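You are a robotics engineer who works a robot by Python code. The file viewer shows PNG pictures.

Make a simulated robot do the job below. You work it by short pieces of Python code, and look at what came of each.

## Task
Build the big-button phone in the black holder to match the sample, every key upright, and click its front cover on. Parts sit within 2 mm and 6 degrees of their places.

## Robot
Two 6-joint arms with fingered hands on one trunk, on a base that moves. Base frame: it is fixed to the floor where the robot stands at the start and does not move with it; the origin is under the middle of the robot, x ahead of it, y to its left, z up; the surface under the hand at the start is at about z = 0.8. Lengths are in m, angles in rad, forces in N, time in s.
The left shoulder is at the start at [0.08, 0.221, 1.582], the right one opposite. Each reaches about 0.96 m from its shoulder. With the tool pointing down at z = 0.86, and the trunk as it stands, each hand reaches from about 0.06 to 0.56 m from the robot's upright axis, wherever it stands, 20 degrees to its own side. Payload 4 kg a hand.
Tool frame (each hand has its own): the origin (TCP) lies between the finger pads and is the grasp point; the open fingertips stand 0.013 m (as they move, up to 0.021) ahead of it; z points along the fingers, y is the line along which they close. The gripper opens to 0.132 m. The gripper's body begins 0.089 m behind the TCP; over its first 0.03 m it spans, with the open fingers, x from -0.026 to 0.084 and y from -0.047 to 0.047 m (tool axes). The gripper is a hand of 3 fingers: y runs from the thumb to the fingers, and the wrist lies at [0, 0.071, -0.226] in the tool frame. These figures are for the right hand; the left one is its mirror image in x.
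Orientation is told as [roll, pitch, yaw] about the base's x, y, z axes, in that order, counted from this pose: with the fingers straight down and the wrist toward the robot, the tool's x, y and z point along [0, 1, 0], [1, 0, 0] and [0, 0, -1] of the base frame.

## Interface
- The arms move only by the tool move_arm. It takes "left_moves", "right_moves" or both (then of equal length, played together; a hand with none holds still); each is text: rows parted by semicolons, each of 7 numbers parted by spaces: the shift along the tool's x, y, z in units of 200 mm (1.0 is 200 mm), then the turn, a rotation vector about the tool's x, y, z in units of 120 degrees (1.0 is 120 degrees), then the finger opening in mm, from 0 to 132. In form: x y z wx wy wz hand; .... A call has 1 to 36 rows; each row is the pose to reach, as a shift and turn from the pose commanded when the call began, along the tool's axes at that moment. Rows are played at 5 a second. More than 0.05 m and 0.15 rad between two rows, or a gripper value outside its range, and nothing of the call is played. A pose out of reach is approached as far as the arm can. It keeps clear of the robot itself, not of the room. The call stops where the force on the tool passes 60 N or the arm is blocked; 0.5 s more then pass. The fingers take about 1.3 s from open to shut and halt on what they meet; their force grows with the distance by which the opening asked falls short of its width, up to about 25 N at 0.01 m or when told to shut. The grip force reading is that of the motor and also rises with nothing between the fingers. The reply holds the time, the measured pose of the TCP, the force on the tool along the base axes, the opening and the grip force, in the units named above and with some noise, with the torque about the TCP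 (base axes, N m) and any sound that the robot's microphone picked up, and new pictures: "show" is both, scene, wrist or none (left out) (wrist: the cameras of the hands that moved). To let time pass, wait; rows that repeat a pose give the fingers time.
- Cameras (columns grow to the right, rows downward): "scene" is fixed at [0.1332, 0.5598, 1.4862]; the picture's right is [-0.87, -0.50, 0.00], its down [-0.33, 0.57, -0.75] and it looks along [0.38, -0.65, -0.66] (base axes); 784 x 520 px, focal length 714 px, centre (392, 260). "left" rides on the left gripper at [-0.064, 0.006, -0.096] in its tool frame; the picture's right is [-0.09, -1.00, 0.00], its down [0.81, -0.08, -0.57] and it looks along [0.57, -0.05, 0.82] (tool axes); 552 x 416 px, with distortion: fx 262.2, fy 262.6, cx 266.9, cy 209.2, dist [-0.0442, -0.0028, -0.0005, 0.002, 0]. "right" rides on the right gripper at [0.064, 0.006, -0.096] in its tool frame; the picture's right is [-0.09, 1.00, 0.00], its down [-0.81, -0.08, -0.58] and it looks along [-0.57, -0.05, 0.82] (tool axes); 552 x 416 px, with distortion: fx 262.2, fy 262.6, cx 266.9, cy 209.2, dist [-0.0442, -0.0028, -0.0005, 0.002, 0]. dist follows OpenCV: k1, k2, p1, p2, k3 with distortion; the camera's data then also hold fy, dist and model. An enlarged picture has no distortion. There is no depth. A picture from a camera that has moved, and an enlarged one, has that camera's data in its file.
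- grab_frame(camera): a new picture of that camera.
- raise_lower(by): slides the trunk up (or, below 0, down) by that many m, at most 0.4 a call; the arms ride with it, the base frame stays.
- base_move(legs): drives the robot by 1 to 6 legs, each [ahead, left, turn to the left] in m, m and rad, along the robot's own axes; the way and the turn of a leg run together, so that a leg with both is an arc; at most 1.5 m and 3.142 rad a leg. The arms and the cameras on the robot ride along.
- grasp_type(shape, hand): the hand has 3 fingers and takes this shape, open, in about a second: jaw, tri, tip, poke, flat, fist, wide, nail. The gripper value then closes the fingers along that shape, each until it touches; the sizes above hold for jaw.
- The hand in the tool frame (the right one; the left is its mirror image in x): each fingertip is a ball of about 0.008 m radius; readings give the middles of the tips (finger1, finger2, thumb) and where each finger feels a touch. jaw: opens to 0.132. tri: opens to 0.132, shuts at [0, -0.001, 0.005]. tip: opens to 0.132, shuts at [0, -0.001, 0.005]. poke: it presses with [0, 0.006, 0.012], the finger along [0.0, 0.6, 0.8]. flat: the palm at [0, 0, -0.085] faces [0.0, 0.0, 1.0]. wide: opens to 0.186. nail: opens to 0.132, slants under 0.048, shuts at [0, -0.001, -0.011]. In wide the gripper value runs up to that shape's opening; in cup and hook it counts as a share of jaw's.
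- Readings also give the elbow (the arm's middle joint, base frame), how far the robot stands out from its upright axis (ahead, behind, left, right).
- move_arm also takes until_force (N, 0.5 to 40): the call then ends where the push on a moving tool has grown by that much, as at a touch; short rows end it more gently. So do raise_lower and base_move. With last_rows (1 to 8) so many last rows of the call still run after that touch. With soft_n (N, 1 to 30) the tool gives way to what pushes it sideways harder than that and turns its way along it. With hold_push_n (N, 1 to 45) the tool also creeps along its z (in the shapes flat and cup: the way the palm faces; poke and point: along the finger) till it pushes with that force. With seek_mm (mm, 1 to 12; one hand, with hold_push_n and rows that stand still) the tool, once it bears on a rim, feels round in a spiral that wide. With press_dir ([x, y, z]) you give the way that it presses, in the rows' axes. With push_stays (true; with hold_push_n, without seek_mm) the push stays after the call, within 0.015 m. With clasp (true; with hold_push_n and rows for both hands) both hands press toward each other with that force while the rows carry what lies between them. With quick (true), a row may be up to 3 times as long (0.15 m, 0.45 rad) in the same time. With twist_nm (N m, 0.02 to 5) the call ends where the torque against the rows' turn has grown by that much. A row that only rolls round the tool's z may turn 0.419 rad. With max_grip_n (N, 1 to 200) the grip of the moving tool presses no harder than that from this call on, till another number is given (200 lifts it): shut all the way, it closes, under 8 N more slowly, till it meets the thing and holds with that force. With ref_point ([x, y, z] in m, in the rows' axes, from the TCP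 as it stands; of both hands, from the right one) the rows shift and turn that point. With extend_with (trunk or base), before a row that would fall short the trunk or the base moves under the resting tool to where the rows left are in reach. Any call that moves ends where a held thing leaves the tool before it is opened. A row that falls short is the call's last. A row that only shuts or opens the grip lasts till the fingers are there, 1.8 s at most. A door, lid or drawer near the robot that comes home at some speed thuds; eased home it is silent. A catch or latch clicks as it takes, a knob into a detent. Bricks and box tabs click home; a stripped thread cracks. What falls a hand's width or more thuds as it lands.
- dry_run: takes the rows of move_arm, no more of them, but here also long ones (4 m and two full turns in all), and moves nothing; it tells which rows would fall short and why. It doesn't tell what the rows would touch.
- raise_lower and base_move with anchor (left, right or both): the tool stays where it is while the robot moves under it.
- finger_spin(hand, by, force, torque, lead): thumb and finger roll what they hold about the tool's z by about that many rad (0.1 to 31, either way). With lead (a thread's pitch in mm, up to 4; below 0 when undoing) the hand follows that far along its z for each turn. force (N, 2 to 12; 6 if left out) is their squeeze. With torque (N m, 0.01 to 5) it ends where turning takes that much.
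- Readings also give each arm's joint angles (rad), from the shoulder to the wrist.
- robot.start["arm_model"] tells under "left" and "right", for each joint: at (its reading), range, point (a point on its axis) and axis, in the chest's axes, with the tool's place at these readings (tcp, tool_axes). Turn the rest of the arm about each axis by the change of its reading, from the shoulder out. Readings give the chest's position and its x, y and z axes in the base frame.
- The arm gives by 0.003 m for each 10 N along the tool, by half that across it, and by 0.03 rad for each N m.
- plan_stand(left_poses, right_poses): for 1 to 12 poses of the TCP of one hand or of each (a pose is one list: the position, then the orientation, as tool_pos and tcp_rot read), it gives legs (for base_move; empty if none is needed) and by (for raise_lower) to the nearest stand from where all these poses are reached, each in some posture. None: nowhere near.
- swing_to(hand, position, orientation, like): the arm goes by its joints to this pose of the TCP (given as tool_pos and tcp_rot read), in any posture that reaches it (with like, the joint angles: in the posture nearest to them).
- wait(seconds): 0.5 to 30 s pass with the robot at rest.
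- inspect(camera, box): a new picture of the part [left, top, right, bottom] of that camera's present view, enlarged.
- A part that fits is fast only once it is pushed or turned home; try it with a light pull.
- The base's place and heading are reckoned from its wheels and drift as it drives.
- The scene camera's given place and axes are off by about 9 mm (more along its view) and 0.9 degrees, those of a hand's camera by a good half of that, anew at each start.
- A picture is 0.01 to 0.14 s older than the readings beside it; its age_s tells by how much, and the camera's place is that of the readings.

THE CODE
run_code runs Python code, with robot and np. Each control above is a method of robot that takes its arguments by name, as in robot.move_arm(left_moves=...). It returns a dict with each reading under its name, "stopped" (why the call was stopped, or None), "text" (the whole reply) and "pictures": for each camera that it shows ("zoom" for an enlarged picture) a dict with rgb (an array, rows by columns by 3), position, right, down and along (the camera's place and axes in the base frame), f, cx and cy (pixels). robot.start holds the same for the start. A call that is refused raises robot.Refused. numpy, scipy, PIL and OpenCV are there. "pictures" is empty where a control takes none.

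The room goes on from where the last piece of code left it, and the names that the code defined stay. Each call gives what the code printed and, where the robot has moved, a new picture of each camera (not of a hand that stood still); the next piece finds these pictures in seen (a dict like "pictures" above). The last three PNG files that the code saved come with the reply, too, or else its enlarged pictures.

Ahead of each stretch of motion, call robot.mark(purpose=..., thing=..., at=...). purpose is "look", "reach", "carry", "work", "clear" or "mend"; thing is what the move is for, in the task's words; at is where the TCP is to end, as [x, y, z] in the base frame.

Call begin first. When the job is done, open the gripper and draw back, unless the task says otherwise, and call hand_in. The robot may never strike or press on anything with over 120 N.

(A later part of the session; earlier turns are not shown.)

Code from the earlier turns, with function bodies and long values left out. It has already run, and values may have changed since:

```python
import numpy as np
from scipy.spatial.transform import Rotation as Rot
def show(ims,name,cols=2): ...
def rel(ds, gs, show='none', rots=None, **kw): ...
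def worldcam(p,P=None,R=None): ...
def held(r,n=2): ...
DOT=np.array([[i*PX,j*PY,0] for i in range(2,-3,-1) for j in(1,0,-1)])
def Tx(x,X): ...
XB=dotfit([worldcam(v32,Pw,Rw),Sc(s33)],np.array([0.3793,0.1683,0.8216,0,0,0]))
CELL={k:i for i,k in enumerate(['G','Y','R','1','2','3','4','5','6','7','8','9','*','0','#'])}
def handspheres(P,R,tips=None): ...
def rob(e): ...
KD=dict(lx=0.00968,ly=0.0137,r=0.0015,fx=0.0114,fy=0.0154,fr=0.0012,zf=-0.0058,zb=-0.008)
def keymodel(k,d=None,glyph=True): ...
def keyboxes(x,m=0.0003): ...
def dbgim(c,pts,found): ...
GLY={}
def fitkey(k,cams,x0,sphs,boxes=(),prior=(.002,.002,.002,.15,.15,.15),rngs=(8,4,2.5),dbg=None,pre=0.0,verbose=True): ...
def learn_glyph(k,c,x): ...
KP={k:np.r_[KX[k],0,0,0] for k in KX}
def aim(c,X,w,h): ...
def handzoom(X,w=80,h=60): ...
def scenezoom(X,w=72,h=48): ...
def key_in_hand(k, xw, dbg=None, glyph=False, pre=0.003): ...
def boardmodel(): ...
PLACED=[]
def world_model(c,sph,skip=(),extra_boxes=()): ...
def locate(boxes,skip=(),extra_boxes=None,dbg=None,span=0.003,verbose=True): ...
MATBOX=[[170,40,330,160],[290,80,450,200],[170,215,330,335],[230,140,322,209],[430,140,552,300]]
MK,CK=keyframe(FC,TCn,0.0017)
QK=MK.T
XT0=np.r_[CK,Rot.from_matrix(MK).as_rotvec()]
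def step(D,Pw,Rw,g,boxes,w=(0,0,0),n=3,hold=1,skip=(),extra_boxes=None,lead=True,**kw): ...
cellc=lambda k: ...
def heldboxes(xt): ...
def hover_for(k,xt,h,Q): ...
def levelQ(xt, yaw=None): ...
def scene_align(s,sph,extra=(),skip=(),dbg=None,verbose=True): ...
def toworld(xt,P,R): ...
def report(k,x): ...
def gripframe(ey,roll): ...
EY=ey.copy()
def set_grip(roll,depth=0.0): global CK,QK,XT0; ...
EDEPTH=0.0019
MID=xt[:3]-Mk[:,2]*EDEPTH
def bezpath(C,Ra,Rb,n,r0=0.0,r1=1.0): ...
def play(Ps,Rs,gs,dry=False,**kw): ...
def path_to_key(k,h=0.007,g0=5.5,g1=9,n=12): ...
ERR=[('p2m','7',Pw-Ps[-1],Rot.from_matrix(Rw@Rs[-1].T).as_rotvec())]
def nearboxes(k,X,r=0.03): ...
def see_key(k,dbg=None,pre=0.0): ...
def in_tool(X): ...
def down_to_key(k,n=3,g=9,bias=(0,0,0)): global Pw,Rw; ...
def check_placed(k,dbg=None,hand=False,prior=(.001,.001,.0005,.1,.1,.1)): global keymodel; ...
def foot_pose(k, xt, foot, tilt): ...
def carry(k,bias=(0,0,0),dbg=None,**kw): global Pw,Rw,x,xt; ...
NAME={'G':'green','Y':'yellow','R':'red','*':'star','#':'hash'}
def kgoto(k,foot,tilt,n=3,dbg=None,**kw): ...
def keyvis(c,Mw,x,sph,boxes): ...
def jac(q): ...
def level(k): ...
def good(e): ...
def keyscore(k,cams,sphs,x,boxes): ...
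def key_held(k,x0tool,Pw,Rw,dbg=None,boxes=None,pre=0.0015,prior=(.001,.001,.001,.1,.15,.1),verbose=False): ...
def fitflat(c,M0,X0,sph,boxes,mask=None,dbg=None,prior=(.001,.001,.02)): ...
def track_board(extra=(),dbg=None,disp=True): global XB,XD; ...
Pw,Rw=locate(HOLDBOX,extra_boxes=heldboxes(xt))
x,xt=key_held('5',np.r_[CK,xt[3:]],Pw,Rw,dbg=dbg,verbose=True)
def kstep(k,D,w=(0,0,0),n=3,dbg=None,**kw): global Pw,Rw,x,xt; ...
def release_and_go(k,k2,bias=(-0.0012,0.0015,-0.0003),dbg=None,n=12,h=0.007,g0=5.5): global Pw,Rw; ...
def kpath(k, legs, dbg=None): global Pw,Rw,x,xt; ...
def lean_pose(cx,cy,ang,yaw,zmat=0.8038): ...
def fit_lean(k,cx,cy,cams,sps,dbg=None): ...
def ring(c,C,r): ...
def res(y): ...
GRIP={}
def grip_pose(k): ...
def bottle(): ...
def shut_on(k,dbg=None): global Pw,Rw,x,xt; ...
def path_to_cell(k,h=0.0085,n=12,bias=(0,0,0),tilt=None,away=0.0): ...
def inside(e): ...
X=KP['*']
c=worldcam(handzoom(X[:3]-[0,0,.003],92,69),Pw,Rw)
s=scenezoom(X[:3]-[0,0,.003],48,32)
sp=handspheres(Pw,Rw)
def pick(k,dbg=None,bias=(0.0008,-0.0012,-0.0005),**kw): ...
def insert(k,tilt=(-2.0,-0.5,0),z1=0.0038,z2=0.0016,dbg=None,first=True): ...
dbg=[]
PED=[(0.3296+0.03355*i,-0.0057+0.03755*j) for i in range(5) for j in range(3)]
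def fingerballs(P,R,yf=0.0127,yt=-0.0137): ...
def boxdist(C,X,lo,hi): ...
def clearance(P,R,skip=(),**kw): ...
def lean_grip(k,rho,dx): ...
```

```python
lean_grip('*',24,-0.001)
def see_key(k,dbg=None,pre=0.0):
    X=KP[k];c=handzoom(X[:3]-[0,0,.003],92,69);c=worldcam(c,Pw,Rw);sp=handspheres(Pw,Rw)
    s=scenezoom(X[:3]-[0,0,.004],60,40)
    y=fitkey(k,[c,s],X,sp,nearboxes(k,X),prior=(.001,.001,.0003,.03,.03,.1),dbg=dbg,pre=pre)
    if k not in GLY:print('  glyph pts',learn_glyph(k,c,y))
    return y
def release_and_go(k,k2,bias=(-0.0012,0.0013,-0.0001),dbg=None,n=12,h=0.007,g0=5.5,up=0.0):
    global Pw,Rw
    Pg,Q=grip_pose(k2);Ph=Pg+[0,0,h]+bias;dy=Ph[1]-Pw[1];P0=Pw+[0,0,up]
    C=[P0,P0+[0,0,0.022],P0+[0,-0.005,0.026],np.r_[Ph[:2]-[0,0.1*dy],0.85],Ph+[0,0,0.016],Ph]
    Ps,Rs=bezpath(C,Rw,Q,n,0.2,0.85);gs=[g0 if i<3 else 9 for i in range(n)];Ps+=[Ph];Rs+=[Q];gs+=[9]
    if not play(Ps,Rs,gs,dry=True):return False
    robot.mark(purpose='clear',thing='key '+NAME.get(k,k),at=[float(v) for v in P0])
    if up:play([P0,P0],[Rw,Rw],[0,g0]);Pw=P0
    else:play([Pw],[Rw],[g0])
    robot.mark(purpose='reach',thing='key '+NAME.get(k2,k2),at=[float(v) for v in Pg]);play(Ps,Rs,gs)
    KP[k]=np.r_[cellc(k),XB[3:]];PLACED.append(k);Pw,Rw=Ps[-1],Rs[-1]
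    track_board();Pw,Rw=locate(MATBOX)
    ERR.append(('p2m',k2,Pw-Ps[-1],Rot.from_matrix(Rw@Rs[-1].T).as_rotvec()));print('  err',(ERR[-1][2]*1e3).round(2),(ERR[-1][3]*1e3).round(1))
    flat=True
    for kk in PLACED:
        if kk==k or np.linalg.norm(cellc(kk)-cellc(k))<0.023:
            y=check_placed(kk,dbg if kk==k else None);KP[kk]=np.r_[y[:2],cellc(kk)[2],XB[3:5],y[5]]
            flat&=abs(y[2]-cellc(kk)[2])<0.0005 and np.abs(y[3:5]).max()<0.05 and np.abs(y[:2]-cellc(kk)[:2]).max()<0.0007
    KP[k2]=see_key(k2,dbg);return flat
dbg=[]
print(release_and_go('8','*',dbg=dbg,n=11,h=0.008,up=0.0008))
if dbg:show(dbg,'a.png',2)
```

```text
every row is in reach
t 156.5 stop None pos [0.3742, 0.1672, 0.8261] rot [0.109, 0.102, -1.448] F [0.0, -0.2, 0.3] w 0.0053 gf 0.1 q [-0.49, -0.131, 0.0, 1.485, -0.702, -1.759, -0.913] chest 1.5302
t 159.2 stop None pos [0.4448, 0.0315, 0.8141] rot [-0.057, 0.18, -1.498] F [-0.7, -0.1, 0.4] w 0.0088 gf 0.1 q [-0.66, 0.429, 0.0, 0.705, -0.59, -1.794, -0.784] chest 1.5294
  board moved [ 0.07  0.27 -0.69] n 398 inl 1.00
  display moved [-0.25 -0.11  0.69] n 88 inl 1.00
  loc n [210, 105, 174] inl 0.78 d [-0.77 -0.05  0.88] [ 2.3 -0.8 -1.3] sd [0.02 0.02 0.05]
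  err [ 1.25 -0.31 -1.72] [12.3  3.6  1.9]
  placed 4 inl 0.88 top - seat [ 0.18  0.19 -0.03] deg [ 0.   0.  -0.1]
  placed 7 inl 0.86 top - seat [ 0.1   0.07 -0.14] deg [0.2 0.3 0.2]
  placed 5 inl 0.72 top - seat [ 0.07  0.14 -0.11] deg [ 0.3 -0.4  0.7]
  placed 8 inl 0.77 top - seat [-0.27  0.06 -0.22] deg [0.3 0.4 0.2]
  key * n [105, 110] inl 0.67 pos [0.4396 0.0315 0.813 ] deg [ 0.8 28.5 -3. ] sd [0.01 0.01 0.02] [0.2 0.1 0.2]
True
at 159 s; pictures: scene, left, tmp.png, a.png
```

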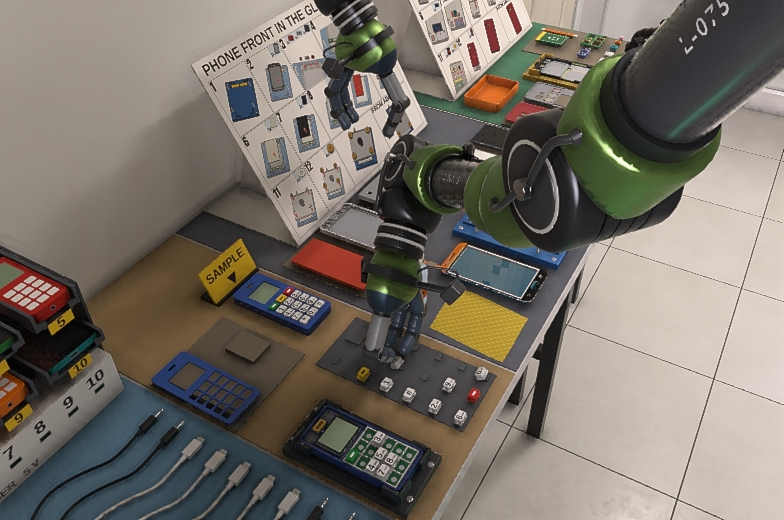

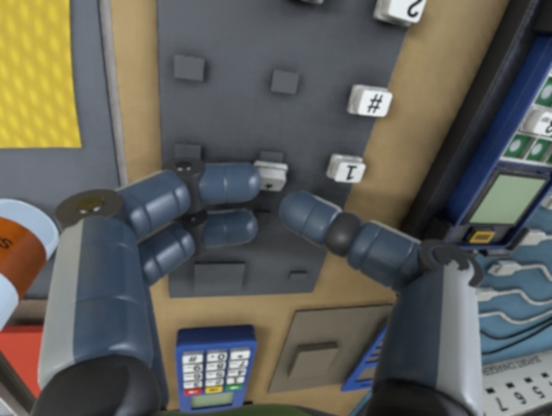

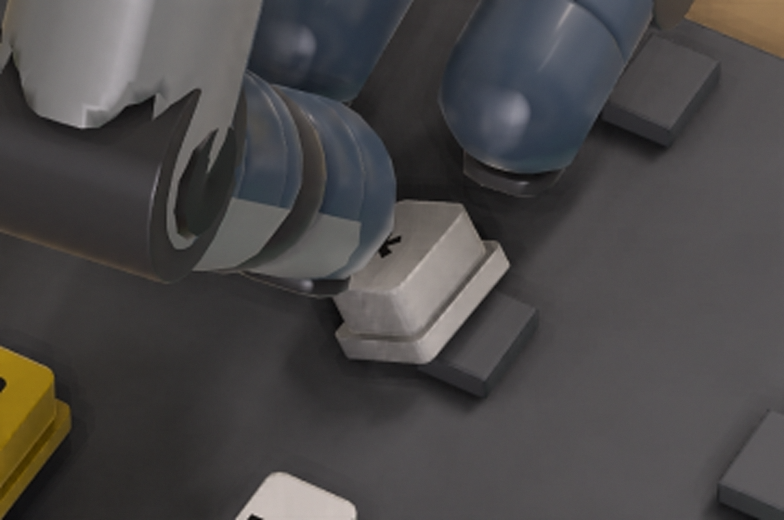

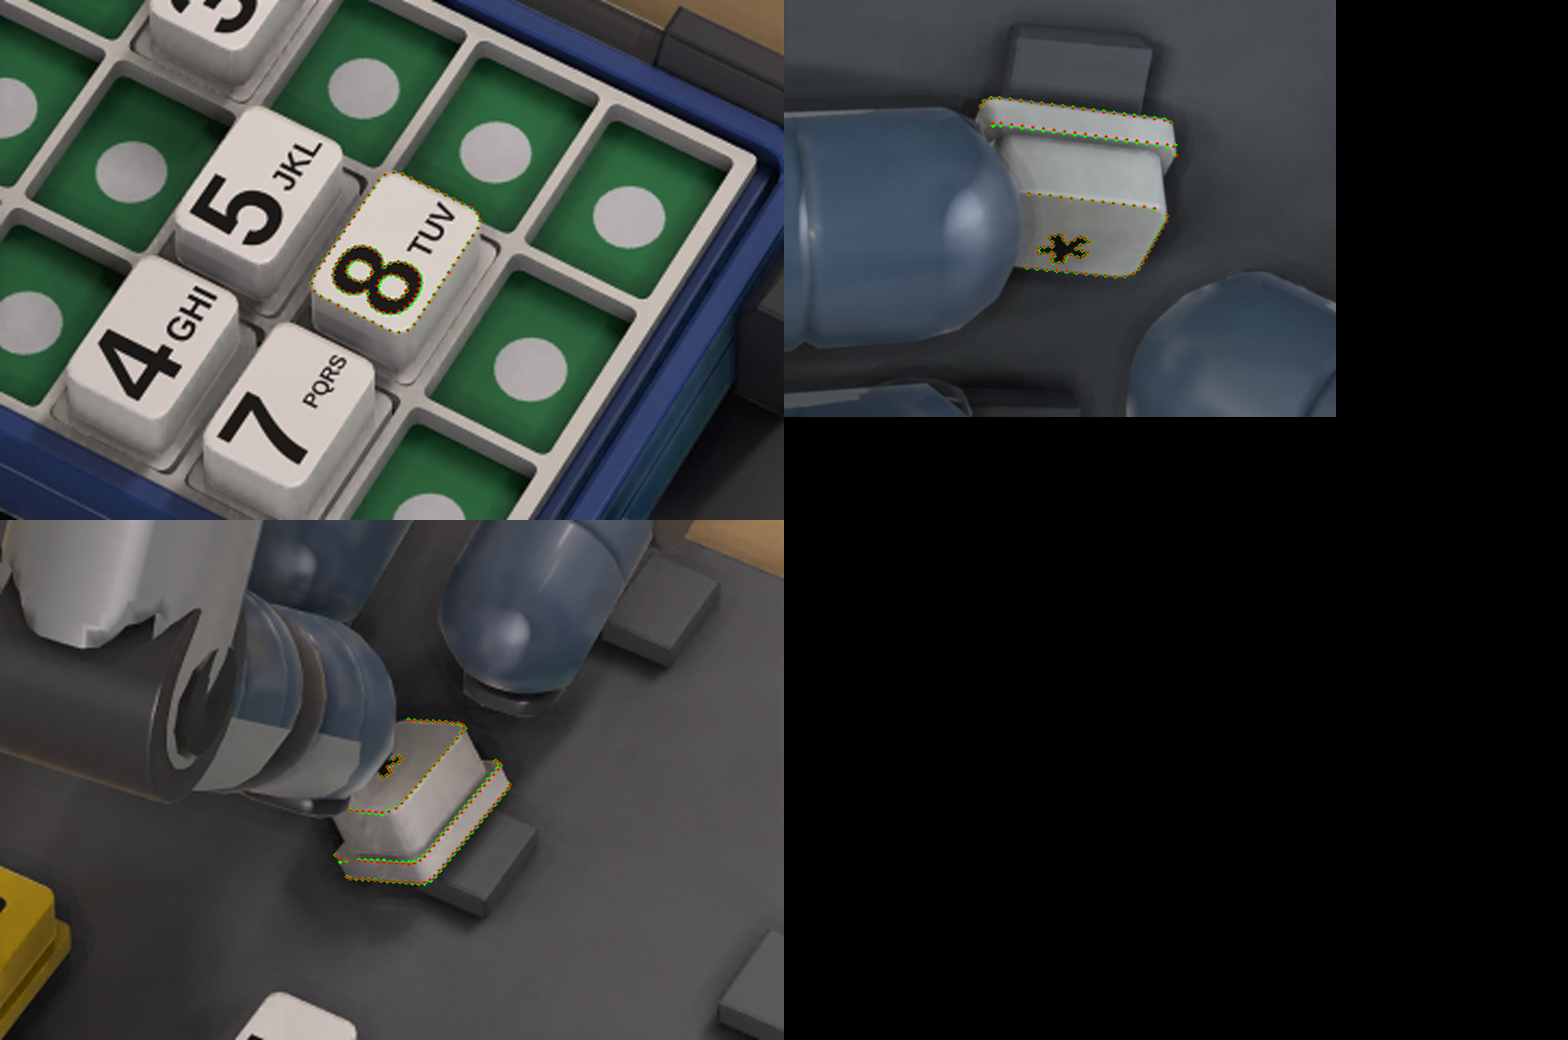

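```python
MATBOX=[[170,40,330,160],[290,60,450,180],[290,160,450,280],[230,140,322,209],[430,100,552,260],[300,0,460,100]]
def approach(k,g=9):
    Pg,Q=grip_pose(k);d=Pg-Pw
    e=down_to_key(k,g=g,bias=np.array([-0.15*d[0],-0.2*d[1],0.0001]))
    if not good(e):e=down_to_key(k,g=g,n=1,bias=0.2*e)
    return good(e)
lean_grip('*',24,-0.001);dbg=[]
if approach('*'):
    print(clearance(Pw,Rw));shut_on('*',dbg);show(dbg,'a.png',2)
```

```text
t 161.0 stop None pos [0.4458, 0.0297, 0.8096] rot [-0.058, 0.159, -1.5] F [-0.6, -0.4, 0.4] w 0.0088 gf 0.0 q [-0.656, 0.428, 0.0, 0.693, -0.579, -1.766, -0.782] chest 1.5294
  tips [[-0.0121, 0.0122, -0.0112], [0.012, 0.0124, -0.0112], [-0.0003, -0.0127, -0.0111]] touch None []
  loc n [177, 116, 100, 273, 154] inl 0.75 d [-1.87  0.79 -0.12] [ 2.7  0.2 -2.3] sd [0.01 0.01 0.03]
  asked [-0.04 -0.83 -6.1 ] [-16.6   1.4  -6.8] got [-0.1  -0.97 -5.5 ] [-20.6   0.5  -2.9]
  hand - grip pose [-0.05  0.07  0.7 ] [-0.2 -0.1  0.2]
t 161.5 stop None pos [0.444, 0.0322, 0.8095] rot [-0.058, 0.161, -1.51] F [-0.6, 0.5, 0.1] w 0.0088 gf 0.1 q [-0.656, 0.424, 0.0, 0.7, -0.585, -1.766, -0.791] chest 1.5294
  tips [[-0.0121, 0.0122, -0.0112], [0.012, 0.0124, -0.0112], [-0.0003, -0.0127, -0.0111]] touch None []
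  loc n [176, 104, 100, 271, 149] inl 0.74 d [-0.05 -0.72  0.1 ] [ 1.5  1.4 -1.3] sd [0.01 0.01 0.03]
  asked [ 0.04 -0.06 -0.56] [ 4.   0.9 -3.9] got [0.02 0.99 0.12] [ 0.8  1.4 -8.9]
  hand - grip pose [-0.03  1.06  0.82] [-0.2  0.  -0.3]
at 161 s; pictures: scene, left, tmp.png
```

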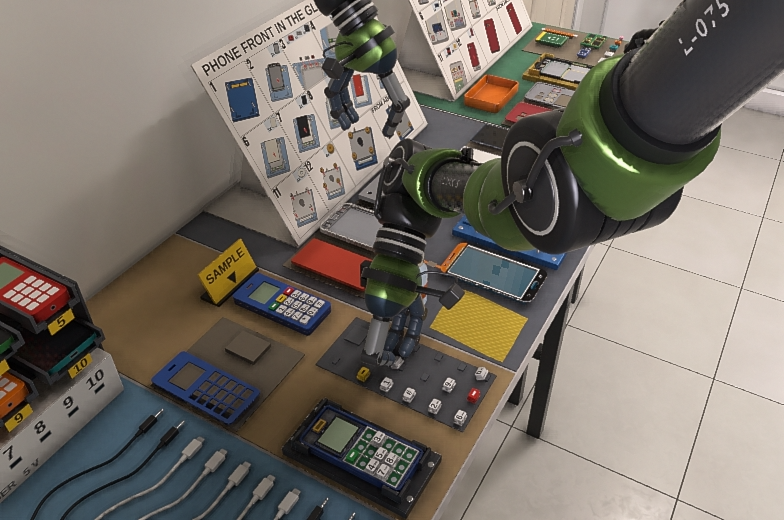

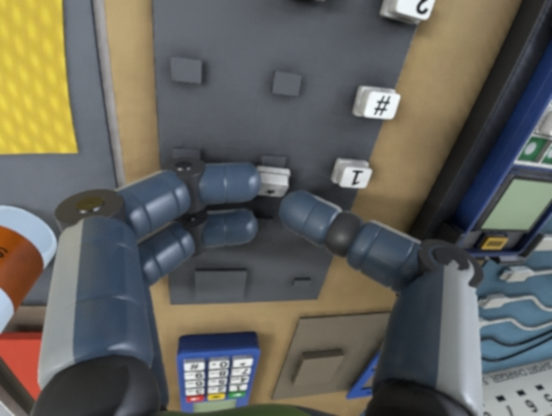

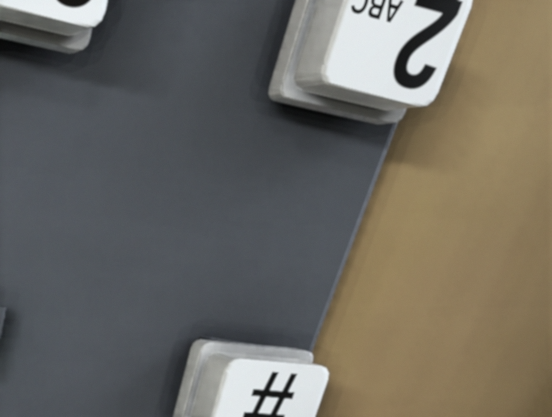

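```python
def down_to_key(k,n=3,g=9,bias=(0,0,0),wmin=0.012):
    global Pw,Rw
    Pg,Q=grip_pose(k);w=Rot.from_matrix(Q@Rw.T).as_rotvec();w=np.where(np.abs(w)>wmin,w,0)
    Pw,Rw=step(Pg-Pw+bias,Pw,Rw,g,MATBOX,w=w,n=n)
    print('  hand - grip pose',((Pw-Pg)*1e3).round(2),np.degrees(Rot.from_matrix(Rw@Q.T).as_rotvec()).round(1));return Pw-Pg
e=down_to_key('*',n=1,bias=np.array([0,0.0005,0.0001]));dbg=[]
if good(e):
    print(clearance(Pw,Rw));shut_on('*',dbg);show(dbg,'a.png',2)
```

```text
t 162.0 stop None pos [0.4448, 0.0306, 0.8077] rot [-0.057, 0.16, -1.509] F [-0.1, -0.5, 0.4] w 0.0088 gf 0.0 q [-0.658, 0.431, 0.0, 0.684, -0.583, -1.759, -0.784] chest 1.5294
  tips [[-0.0121, 0.0122, -0.0112], [0.012, 0.0124, -0.0112], [-0.0003, -0.0127, -0.0111]] touch None []
  loc n [179, 113, 101, 261, 123] inl 0.76 d [-0.37 -0.4   0.93] [ 3.2  2.6 -1.3] sd [0.01 0.02 0.03]
  asked [ 0.03 -0.56 -0.72] [0. 0. 0.] got [ 0.48 -1.28 -0.96] [0.7 0.1 0.9]
  hand - grip pose [ 0.45 -0.22 -0.15] [-0.1  0.  -0.2]
{'mat': (5.8, 4.4, 10.4), 'ped': (3.2, 1.8, 10.9), '*': (2.0, 9.2, 2.8)}
t 162.8 stop None pos [0.4447, 0.0307, 0.8076] rot [-0.057, 0.16, -1.509] F [0.0, 0.2, 0.5] w 0.0028 gf 2.8 q [-0.656, 0.431, 0.0, 0.684, -0.583, -1.759, -0.785] chest 1.5294
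  tips [[-0.0117, 0.0099, -0.0102], [0.0118, 0.0069, -0.012], [-0.0007, -0.011, -0.012]] touch [[-0.0067, 0.0042, -0.0033], None, [-0.0048, -0.0091, -0.0021]] []
  loc n [174, 108, 262, 150] inl 0.77 d [-0.46 -0.54  1.25] [ 1.1  2.6 -1.6] sd [0.01 0.02 0.03]
  key * n [85, 84] inl 0.55 pos [0.4398 0.0315 0.8129] deg [ 0.5 25.1 -2.7] sd [0.02 0.01 0.02] [0.3 0.2 0.2]
  in tool [-4.58 -2.2  -3.53]
  held True ok True
at 163 s; pictures: scene, left, tmp.png, a.png
```

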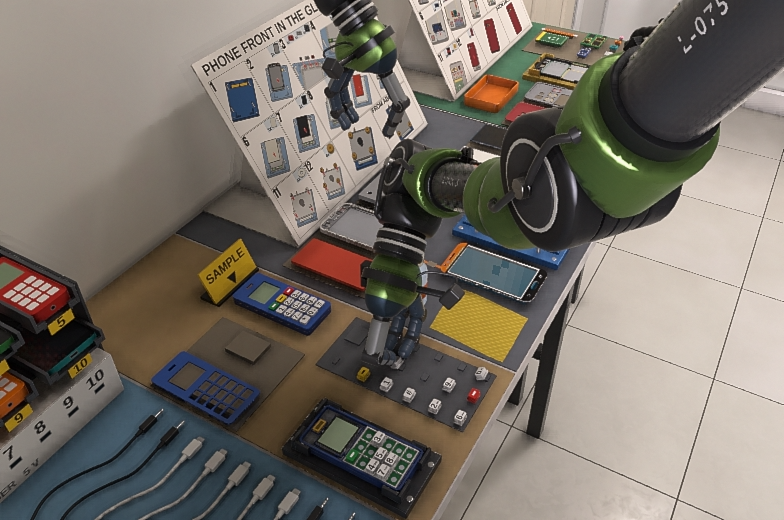

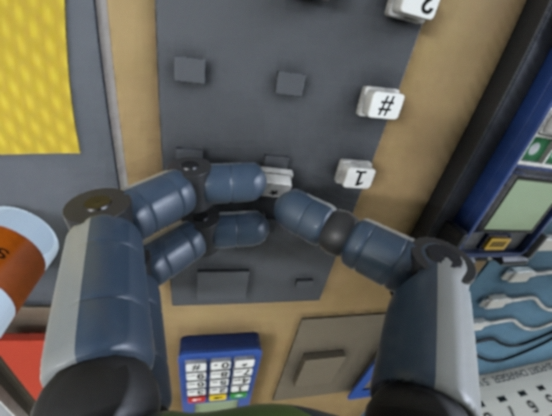

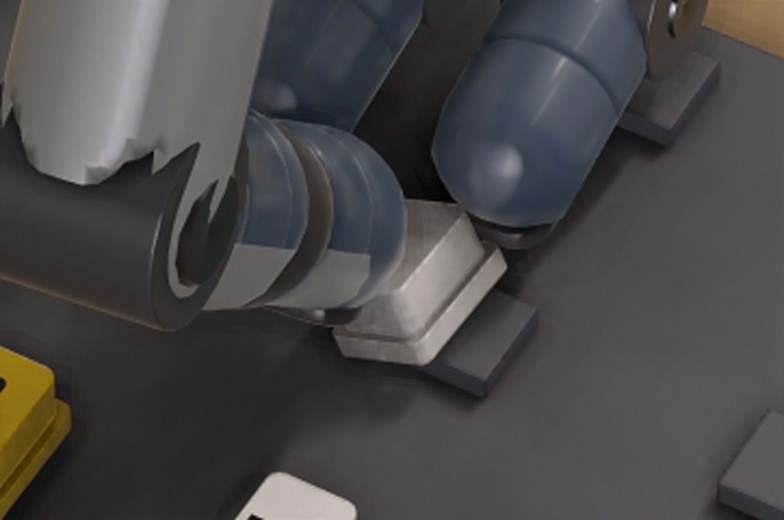

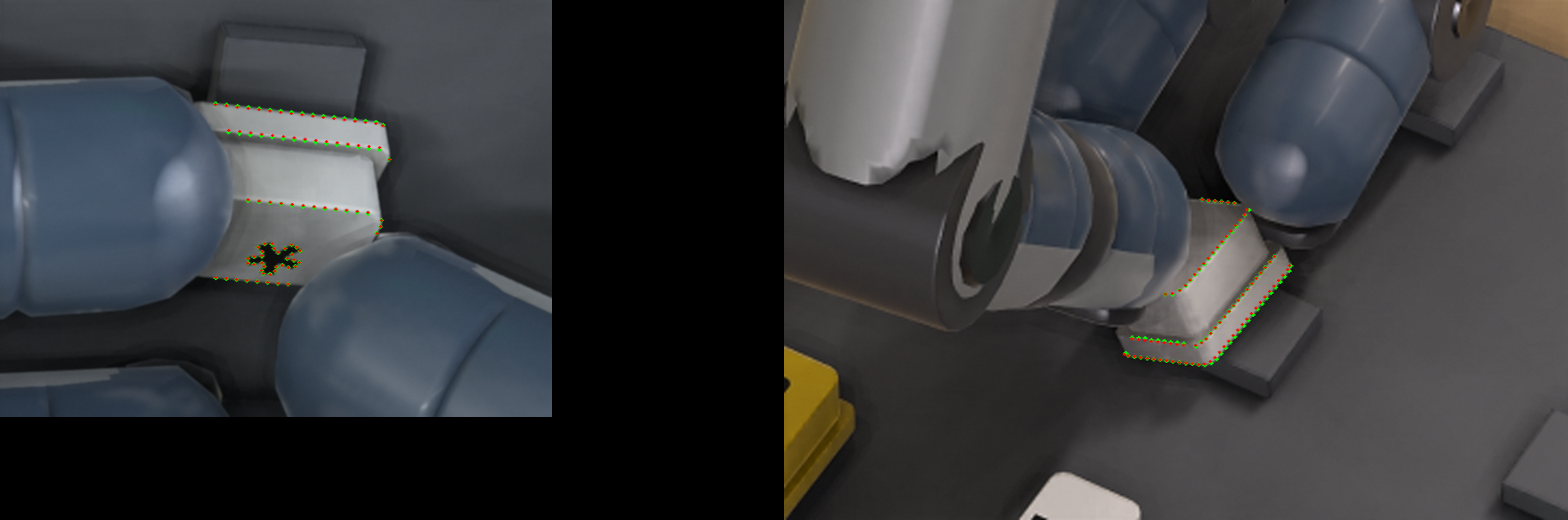

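```python
def roll_level(k,dbg=None,rise=0.00075,run=0.005):
    global Pw,Rw,x,xt
    pin=Pw+Rw@MID;yaw=Rot.from_rotvec(x[3:]).as_euler('ZYX')[0];Mz=Rot.from_rotvec([0,0,yaw]).as_matrix();Q=Mz@QK
    w=Rot.from_matrix(Q@Rw.T).as_rotvec();ds=[];ws=[]
    for fx,fz,s in[(0.12,0.3,0.1),(0.34,0.8,0.35),(0.6,1,0.65),(0.85,1,0.9),(1,1,1),(1,1,1)]:
        M=Rot.from_rotvec(w*s).as_matrix();ds.append(Mz@np.array([-run*fx,0,rise*fz])+(M-np.eye(3))@(Pw-pin));ws.append(w*s)
    robot.mark(purpose='carry',thing='key '+NAME.get(k,k),at=[float(v) for v in Pw+ds[-1]])
    r=rel(ds,[0]*len(ds),rots=ws);print(held(r))
    t=np.r_[CK+[xt[0]+0.0053,0,0],XT0[3:]];X=toworld(t,Pw+ds[-1],Q)
    Pw,Rw=locate(MATBOX,skip=[k],extra_boxes=lambda P,R:keyboxes(X,0.002));x,xt=key_held(k,t,Pw,Rw,dbg=dbg,prior=(.001,.001,.001,.1,.3,.1));KP[k]=x.copy()
dbg=[];roll_level('*',dbg);show(dbg,'a.png',2)
```

```text
t 164.3 stop None pos [0.4399, 0.0315, 0.8108] rot [0.119, 0.144, -1.475] F [0.1, -0.1, -1.6] w 0.0025 gf 2.8 q [-0.71, 0.291, 0.0, 0.913, -0.635, -1.778, -0.67] chest 1.5294
  tips [[-0.0117, 0.0099, -0.0102], [0.0118, 0.0069, -0.012], [-0.0007, -0.011, -0.012]] touch [[-0.0066, 0.0049, -0.0025], None, [-0.0047, -0.0089, -0.0017]] []
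True
  loc n [172, 117, 311, 201] inl 0.82 d [-0.34 -0.85  0.83] [ 0.2 -0.6 -0.4] sd [0.01 0.01 0.02]
  key * n [83, 75] inl 0.82 pos [0.434  0.0319 0.8155] deg [ 1.5  2.2 -1.1] sd [0.02 0.01 0.02] [0.3 0.1 0.2]
  in tool [-4.91 -2.27 -4.18]
at 164 s; pictures: scene, left, tmp.png, a.png
```

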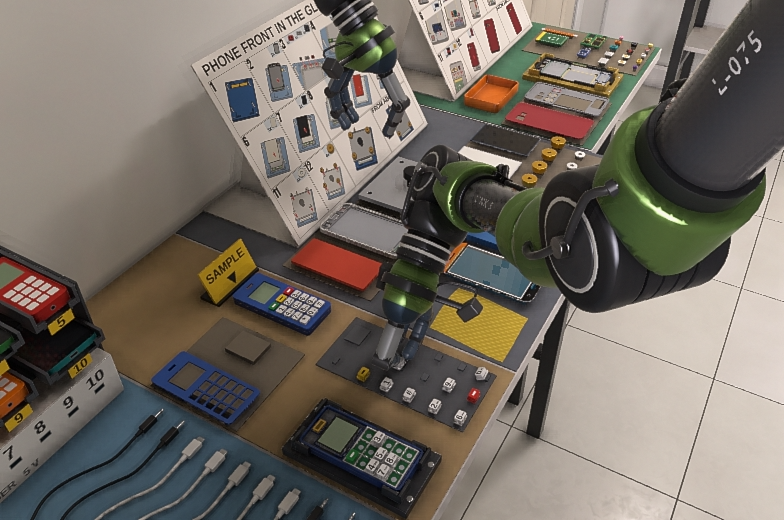

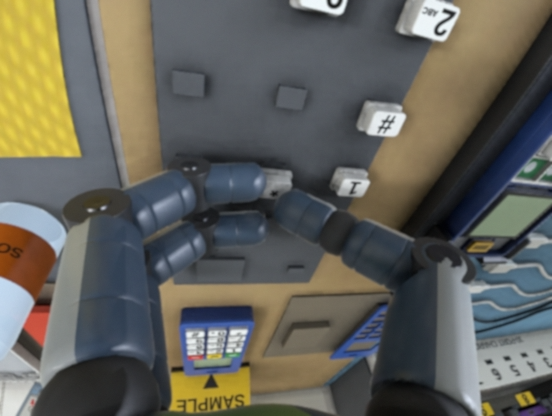

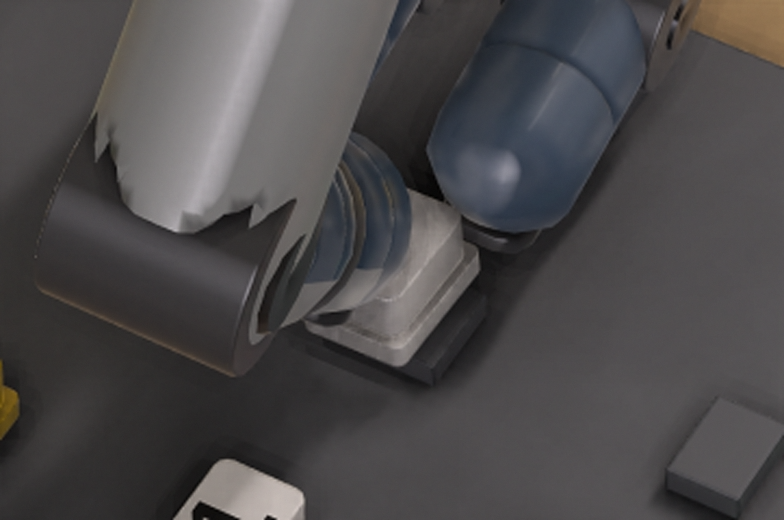

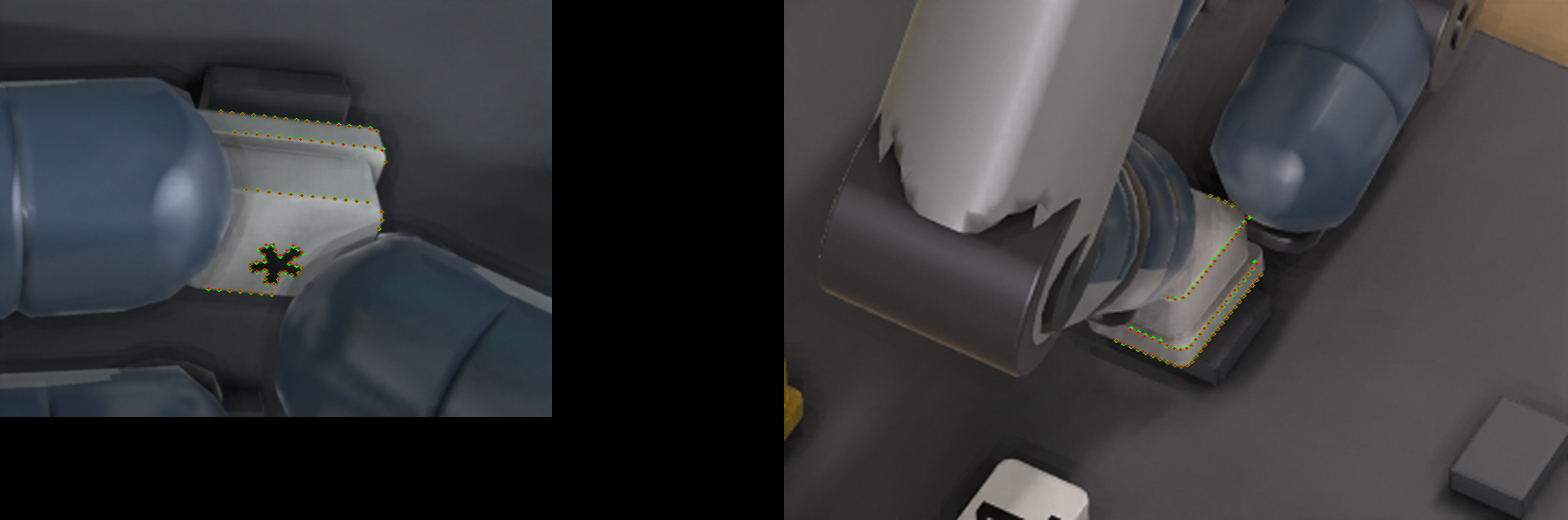

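```python
HOLDBOX=[[170,80,330,200],[170,215,330,335],[200,120,320,210],[130,140,250,230],[270,120,390,210],[0,60,160,180],[0,170,120,260]]
dbg=[];print(carry('*',bias=(0.0012,-0.001,-0.0003),dbg=dbg,n=12))
d2=[];locate(HOLDBOX,extra_boxes=heldboxes(xt),dbg=d2)
show([d[:416,:552] for d in dbg+d2],'a.png',3)
```

```text
every row is in reach
t 167.5 stop None pos [0.3612, 0.1859, 0.8316] rot [0.164, 0.096, -1.417] F [0.2, -0.3, 0.6] w 0.0025 gf 3.0 q [-0.478, -0.206, 0.0, 1.573, -0.719, -1.744, -0.871] chest 1.53
  held True [[-0.0065, 0.005, -0.0029], None, [-0.0055, -0.0089, -0.002]]
  loc n [61, 93, 96, 48, 14, 167, 113] inl 0.87 d [-2.28 -0.26  2.2 ] [-2.   3.1 -2.2] sd [0.02 0.01 0.03]
  err [-0.57  1.62 -0.4 ] [-0.4  6.8 -1. ]
  key * n [85, 34] inl 0.82 pos [0.353  0.1866 0.8378] deg [-2.7  1.7  1.2] sd [0.03 0.02 0.04] [0.4 0.2 0.2]
  in tool [-5.06 -2.23 -4.69]
  foot - cell [0.01 0.62 8.35] deg [-2.6  1.6  1.1]
True
  loc n [61, 93, 95, 48, 14, 167, 113] inl 0.88 d [-2.28 -0.26  2.2 ] [-2.   3.1 -2.2] sd [0.02 0.01 0.03]
at 168 s; pictures: scene, left, tmp.png, a.png
```

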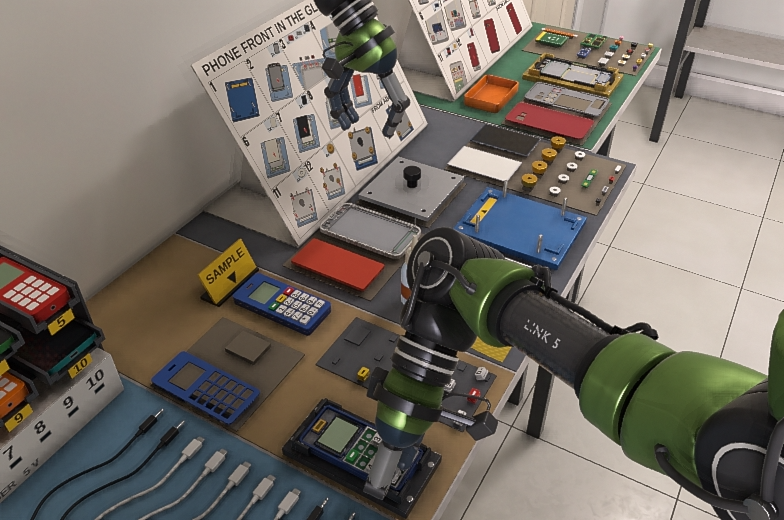

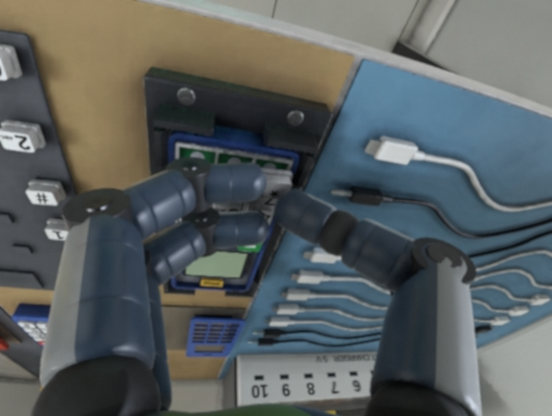

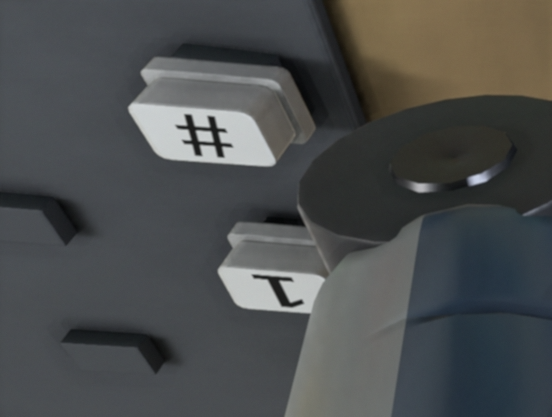

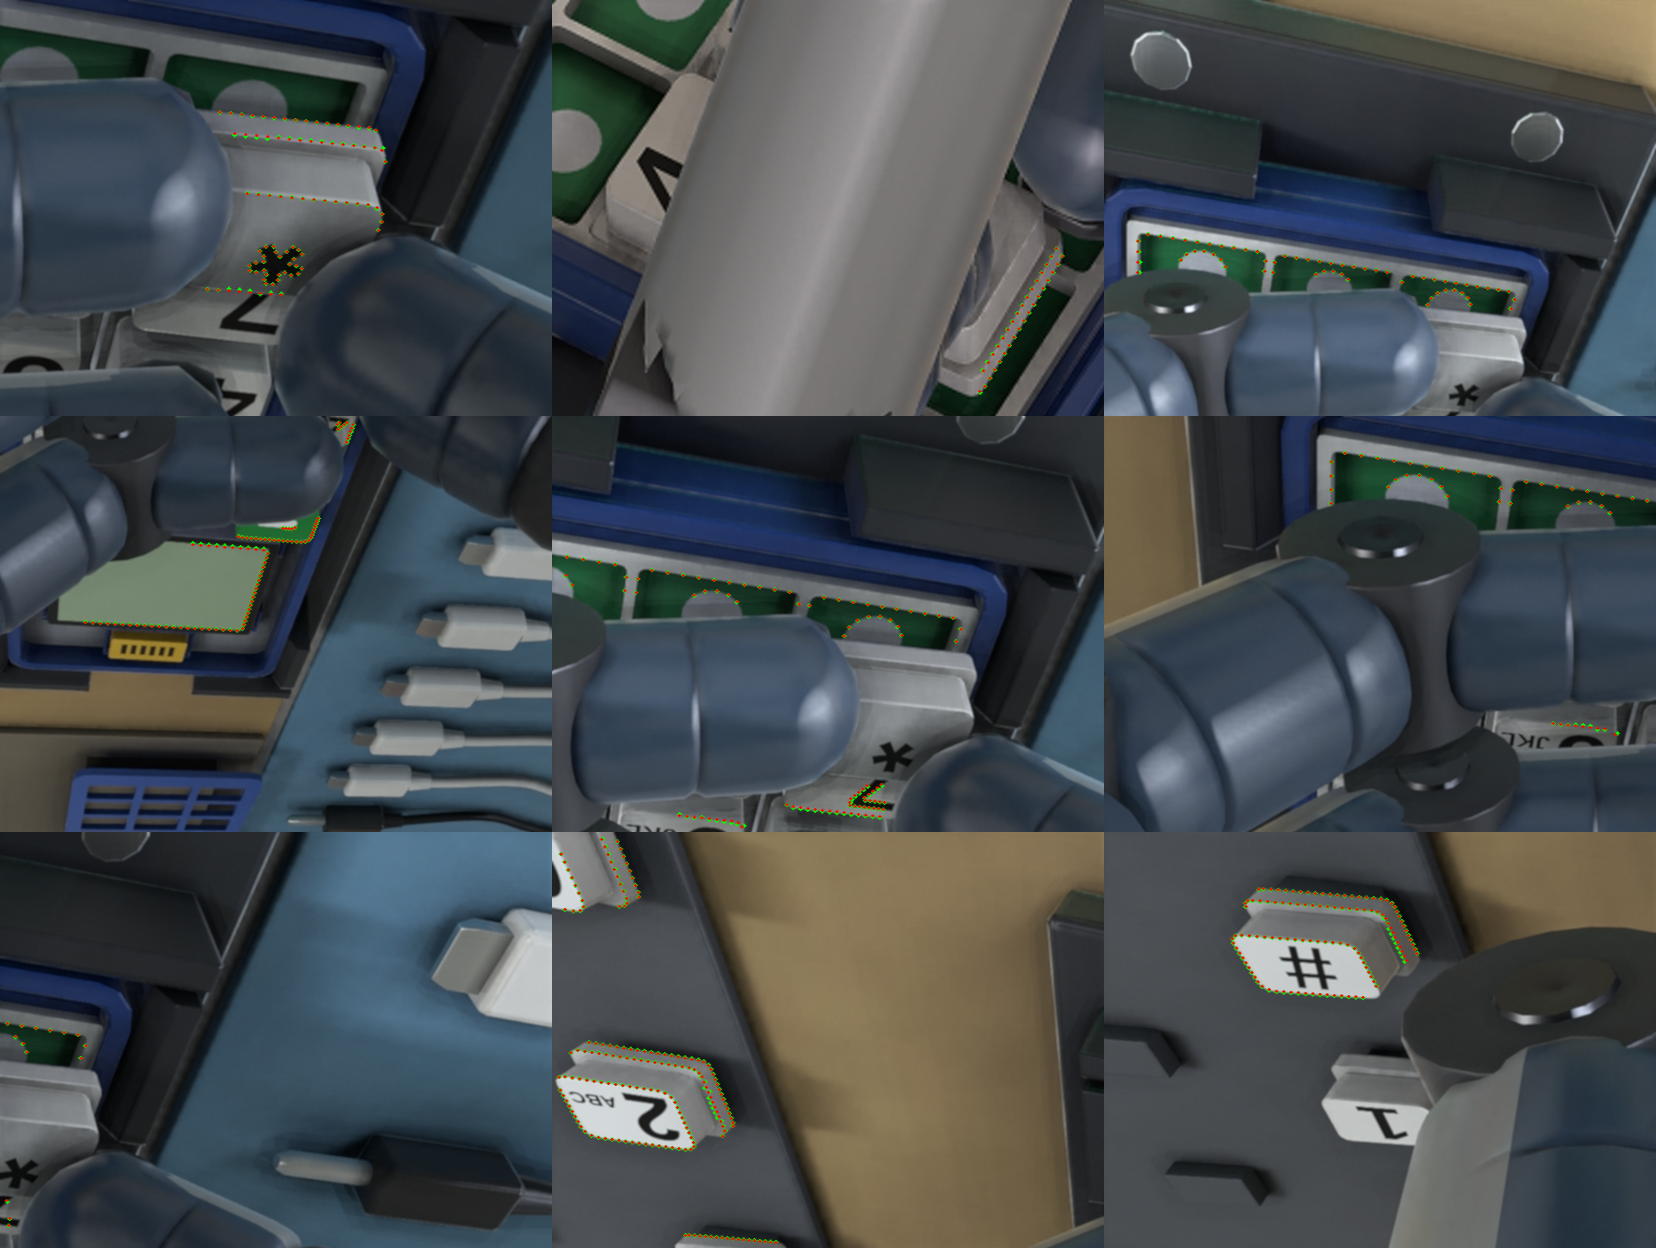

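```python
dbg=[];print(insert('*',tilt=(-2,0.7,0),dbg=dbg,z2=0.0017))
if dbg:show(dbg,'a.png',2)
```

```text
t 168.4 stop None pos [0.3596, 0.1827, 0.8282] rot [0.162, 0.096, -1.436] F [-0.1, 0.4, -0.1] w 0.0025 gf 2.7 q [-0.485, -0.204, 0.0, 1.557, -0.721, -1.726, -0.873] chest 1.53
  tips [[-0.0117, 0.0099, -0.0102], [0.0118, 0.0069, -0.012], [-0.0007, -0.011, -0.012]] touch [[-0.0064, 0.0057, -0.0034], None, [-0.0054, -0.0091, -0.0024]] []
  board moved [ 0.07 -0.02  0.82] n 149 inl 1.00
  loc n [12, 181, 43, 26, 8, 119, 83] inl 0.91 d [-1.07  0.72  1.01] [ 2.5  2.9 -1.5] sd [0.03 0.01 0.03]
  asked [-0.02 -0.94 -4.55] got [-0.39 -2.22 -4.58]
  by the old grip:  foot - cell [-0.43 -1.44  3.79] deg [-2.3  1.7  0. ]
  key * n [85, 38] inl 0.80 pos [0.3526 0.1845 0.8332] deg [-1.4  1.7  0.5] sd [0.03 0.02 0.04] [0.5 0.1 0.3]
  in tool [-5.05 -2.23 -4.64]
  foot - cell [-0.39 -1.29  3.74] deg [-1.3  1.6  0.4]
  corners z [4.1 3.7 3.8 3.4]
t 169.6 stop None pos [0.3594, 0.1849, 0.8256] rot [0.162, 0.096, -1.436] F [-0.2, -0.2, -0.5] w 0.0025 gf 2.9 q [-0.478, -0.204, 0.0, 1.548, -0.723, -1.716, -0.873] chest 1.53
  tips [[-0.0117, 0.0099, -0.0102], [0.0118, 0.0069, -0.012], [-0.0007, -0.011, -0.012]] touch [[-0.007, 0.0054, -0.003], None, [-0.0053, -0.0084, -0.0021]] []
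  board moved [ 0.14  0.27 -1.18] n 151 inl 1.00
  loc n [190, 40, 28, 1, 104, 93] inl 0.89 d [-0.42  0.18  1.25] [ 1.8  1.6 -1.2] sd [0.03 0.01 0.03]
  asked [ 0.33  1.4  -2.14] got [ 0.45  1.66 -2.37]
  by the old grip:  foot - cell [-0.1   0.06  1.36] deg [-1.4  1.5  0.5]
  key * n [69, 22] inl 0.85 pos [0.3527 0.186  0.8313] deg [-3.5  1.6 -1.2] sd [0.03 0.02 0.04] [0.4 0.2 0.3]
  in tool [-5.37 -2.21 -5.2 ]
  foot - cell [-0.5  -0.35  1.87] deg [-3.4  1.5 -1.3]
  corners z [2.5 1.5 2.2 1.2]
False
at 170 s; pictures: scene, left, tmp.png, a.png
```

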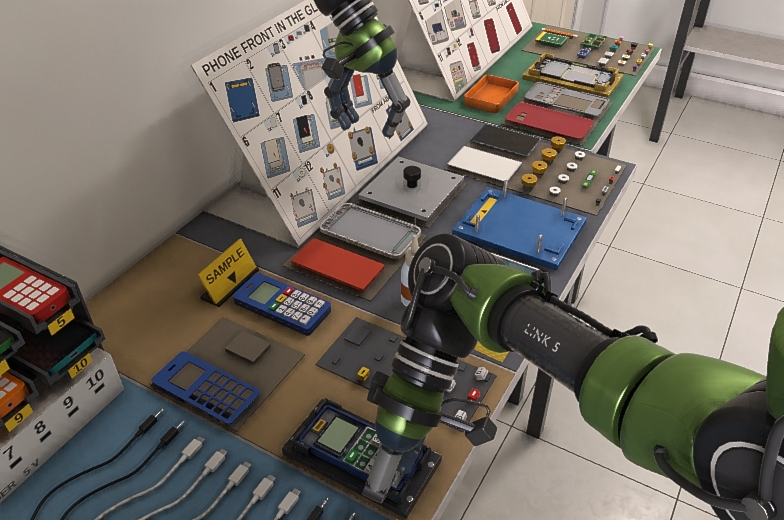

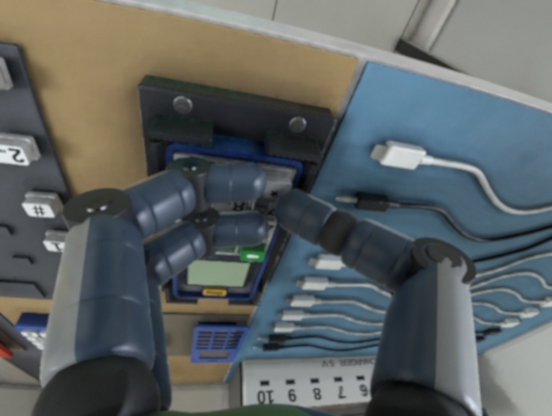

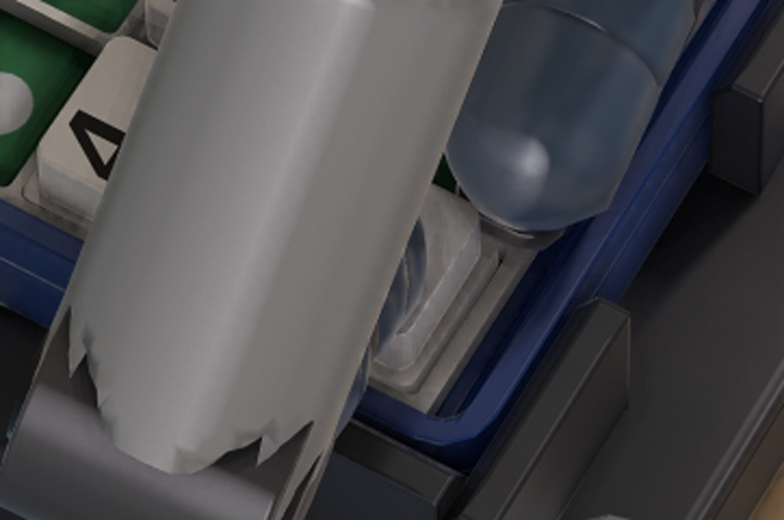

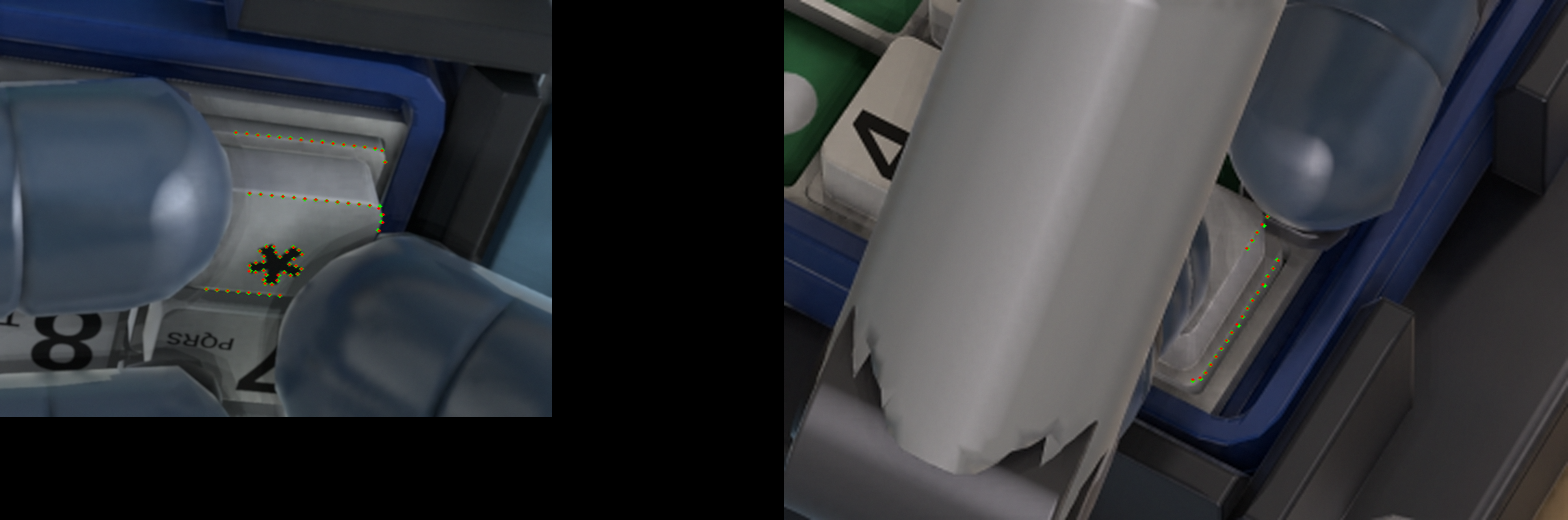

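```python
def place_clear(k,rho,dx,dz,foot,tilt,others):
    M=gripframe(EY,np.radians(rho));top=MID+M[:,2]*(EDEPTH+0.0002-dz)-M[:,0]*dx;xs=np.r_[top,Rot.from_matrix(M).as_rotvec()]
    P_,Q_=foot_pose(k,xs,np.array([0,0,foot]),np.radians(tilt));C,r=fingerballs(P_,Q_,yf=0.0104,yt=-0.0106);out={}
    C[:6,2]+=0.0008*np.linspace(1,0,6)*0;res={}
    for kk in others:
        X=np.r_[cellc(kk),XB[3:]];d=np.min([boxdist(C,*b)-r for b in keyboxes(X,0)[:1]],0)
        if d.min()<0.001:res[kk]=(int(d.argmin()),round(float(d.min())*1e3,1))
    return res
print('as done for 7:',place_clear('7',5.5,0,0,0.0012,(-2,-3,0),'4'),' for 8:',place_clear('8',5.5,-0.0007,0,0.0006,(-2,-1,0),'4753'))
for k,oth in[('1','475G38*'),('2','475G38*19'),('Y','475G38*192')]:
    for rho,dx,dz in[(5.5,0,0),(3.5,0.0015,0.0003),(3.5,0.002,0.0005)]:
        print(k,rho,dx,dz,[(t,place_clear(k,rho,dx,dz,0.0019,(t,0,0),oth)) for t in(-2,-5,-8)])
```

```text
as done for 7: {}  for 8: {'5': (6, 0.4), '3': (6, 0.1)}
1 5.5 0 0 [(-2, {'5': (0, -1.2), '3': (3, -1.2)}), (-5, {'5': (0, -0.6), '3': (3, 0.3)}), (-8, {'5': (0, 0.0)})]
1 3.5 0.0015 0.0003 [(-2, {'5': (0, 0.2), '3': (3, -0.8)}), (-5, {'5': (0, 0.7), '3': (3, 0.7)}), (-8, {})]
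1 3.5 0.002 0.0005 [(-2, {'5': (0, 0.7), '3': (3, -0.6)}), (-5, {'3': (3, 0.9)}), (-8, {})]
2 5.5 0 0 [(-2, {'3': (0, -2.2)}), (-5, {'3': (0, -1.5)}), (-8, {'3': (0, -0.8)})]
2 3.5 0.0015 0.0003 [(-2, {'3': (0, -1.7)}), (-5, {'3': (0, -1.0)}), (-8, {'3': (0, -0.3)})]
2 3.5 0.002 0.0005 [(-2, {'3': (0, -1.5)}), (-5, {'3': (0, -0.8)}), (-8, {'3': (0, -0.1)})]
Y 5.5 0 0 [(-2, {'3': (0, -1.2)}), (-5, {'3': (0, -0.6)}), (-8, {'3': (0, 0.0)})]
Y 3.5 0.0015 0.0003 [(-2, {'3': (0, 0.2)}), (-5, {'3': (0, 0.7)}), (-8, {})]
Y 3.5 0.002 0.0005 [(-2, {'3': (0, 0.7)}), (-5, {}), (-8, {})]
at 170 s; pictures: none, as the robot has not moved
```

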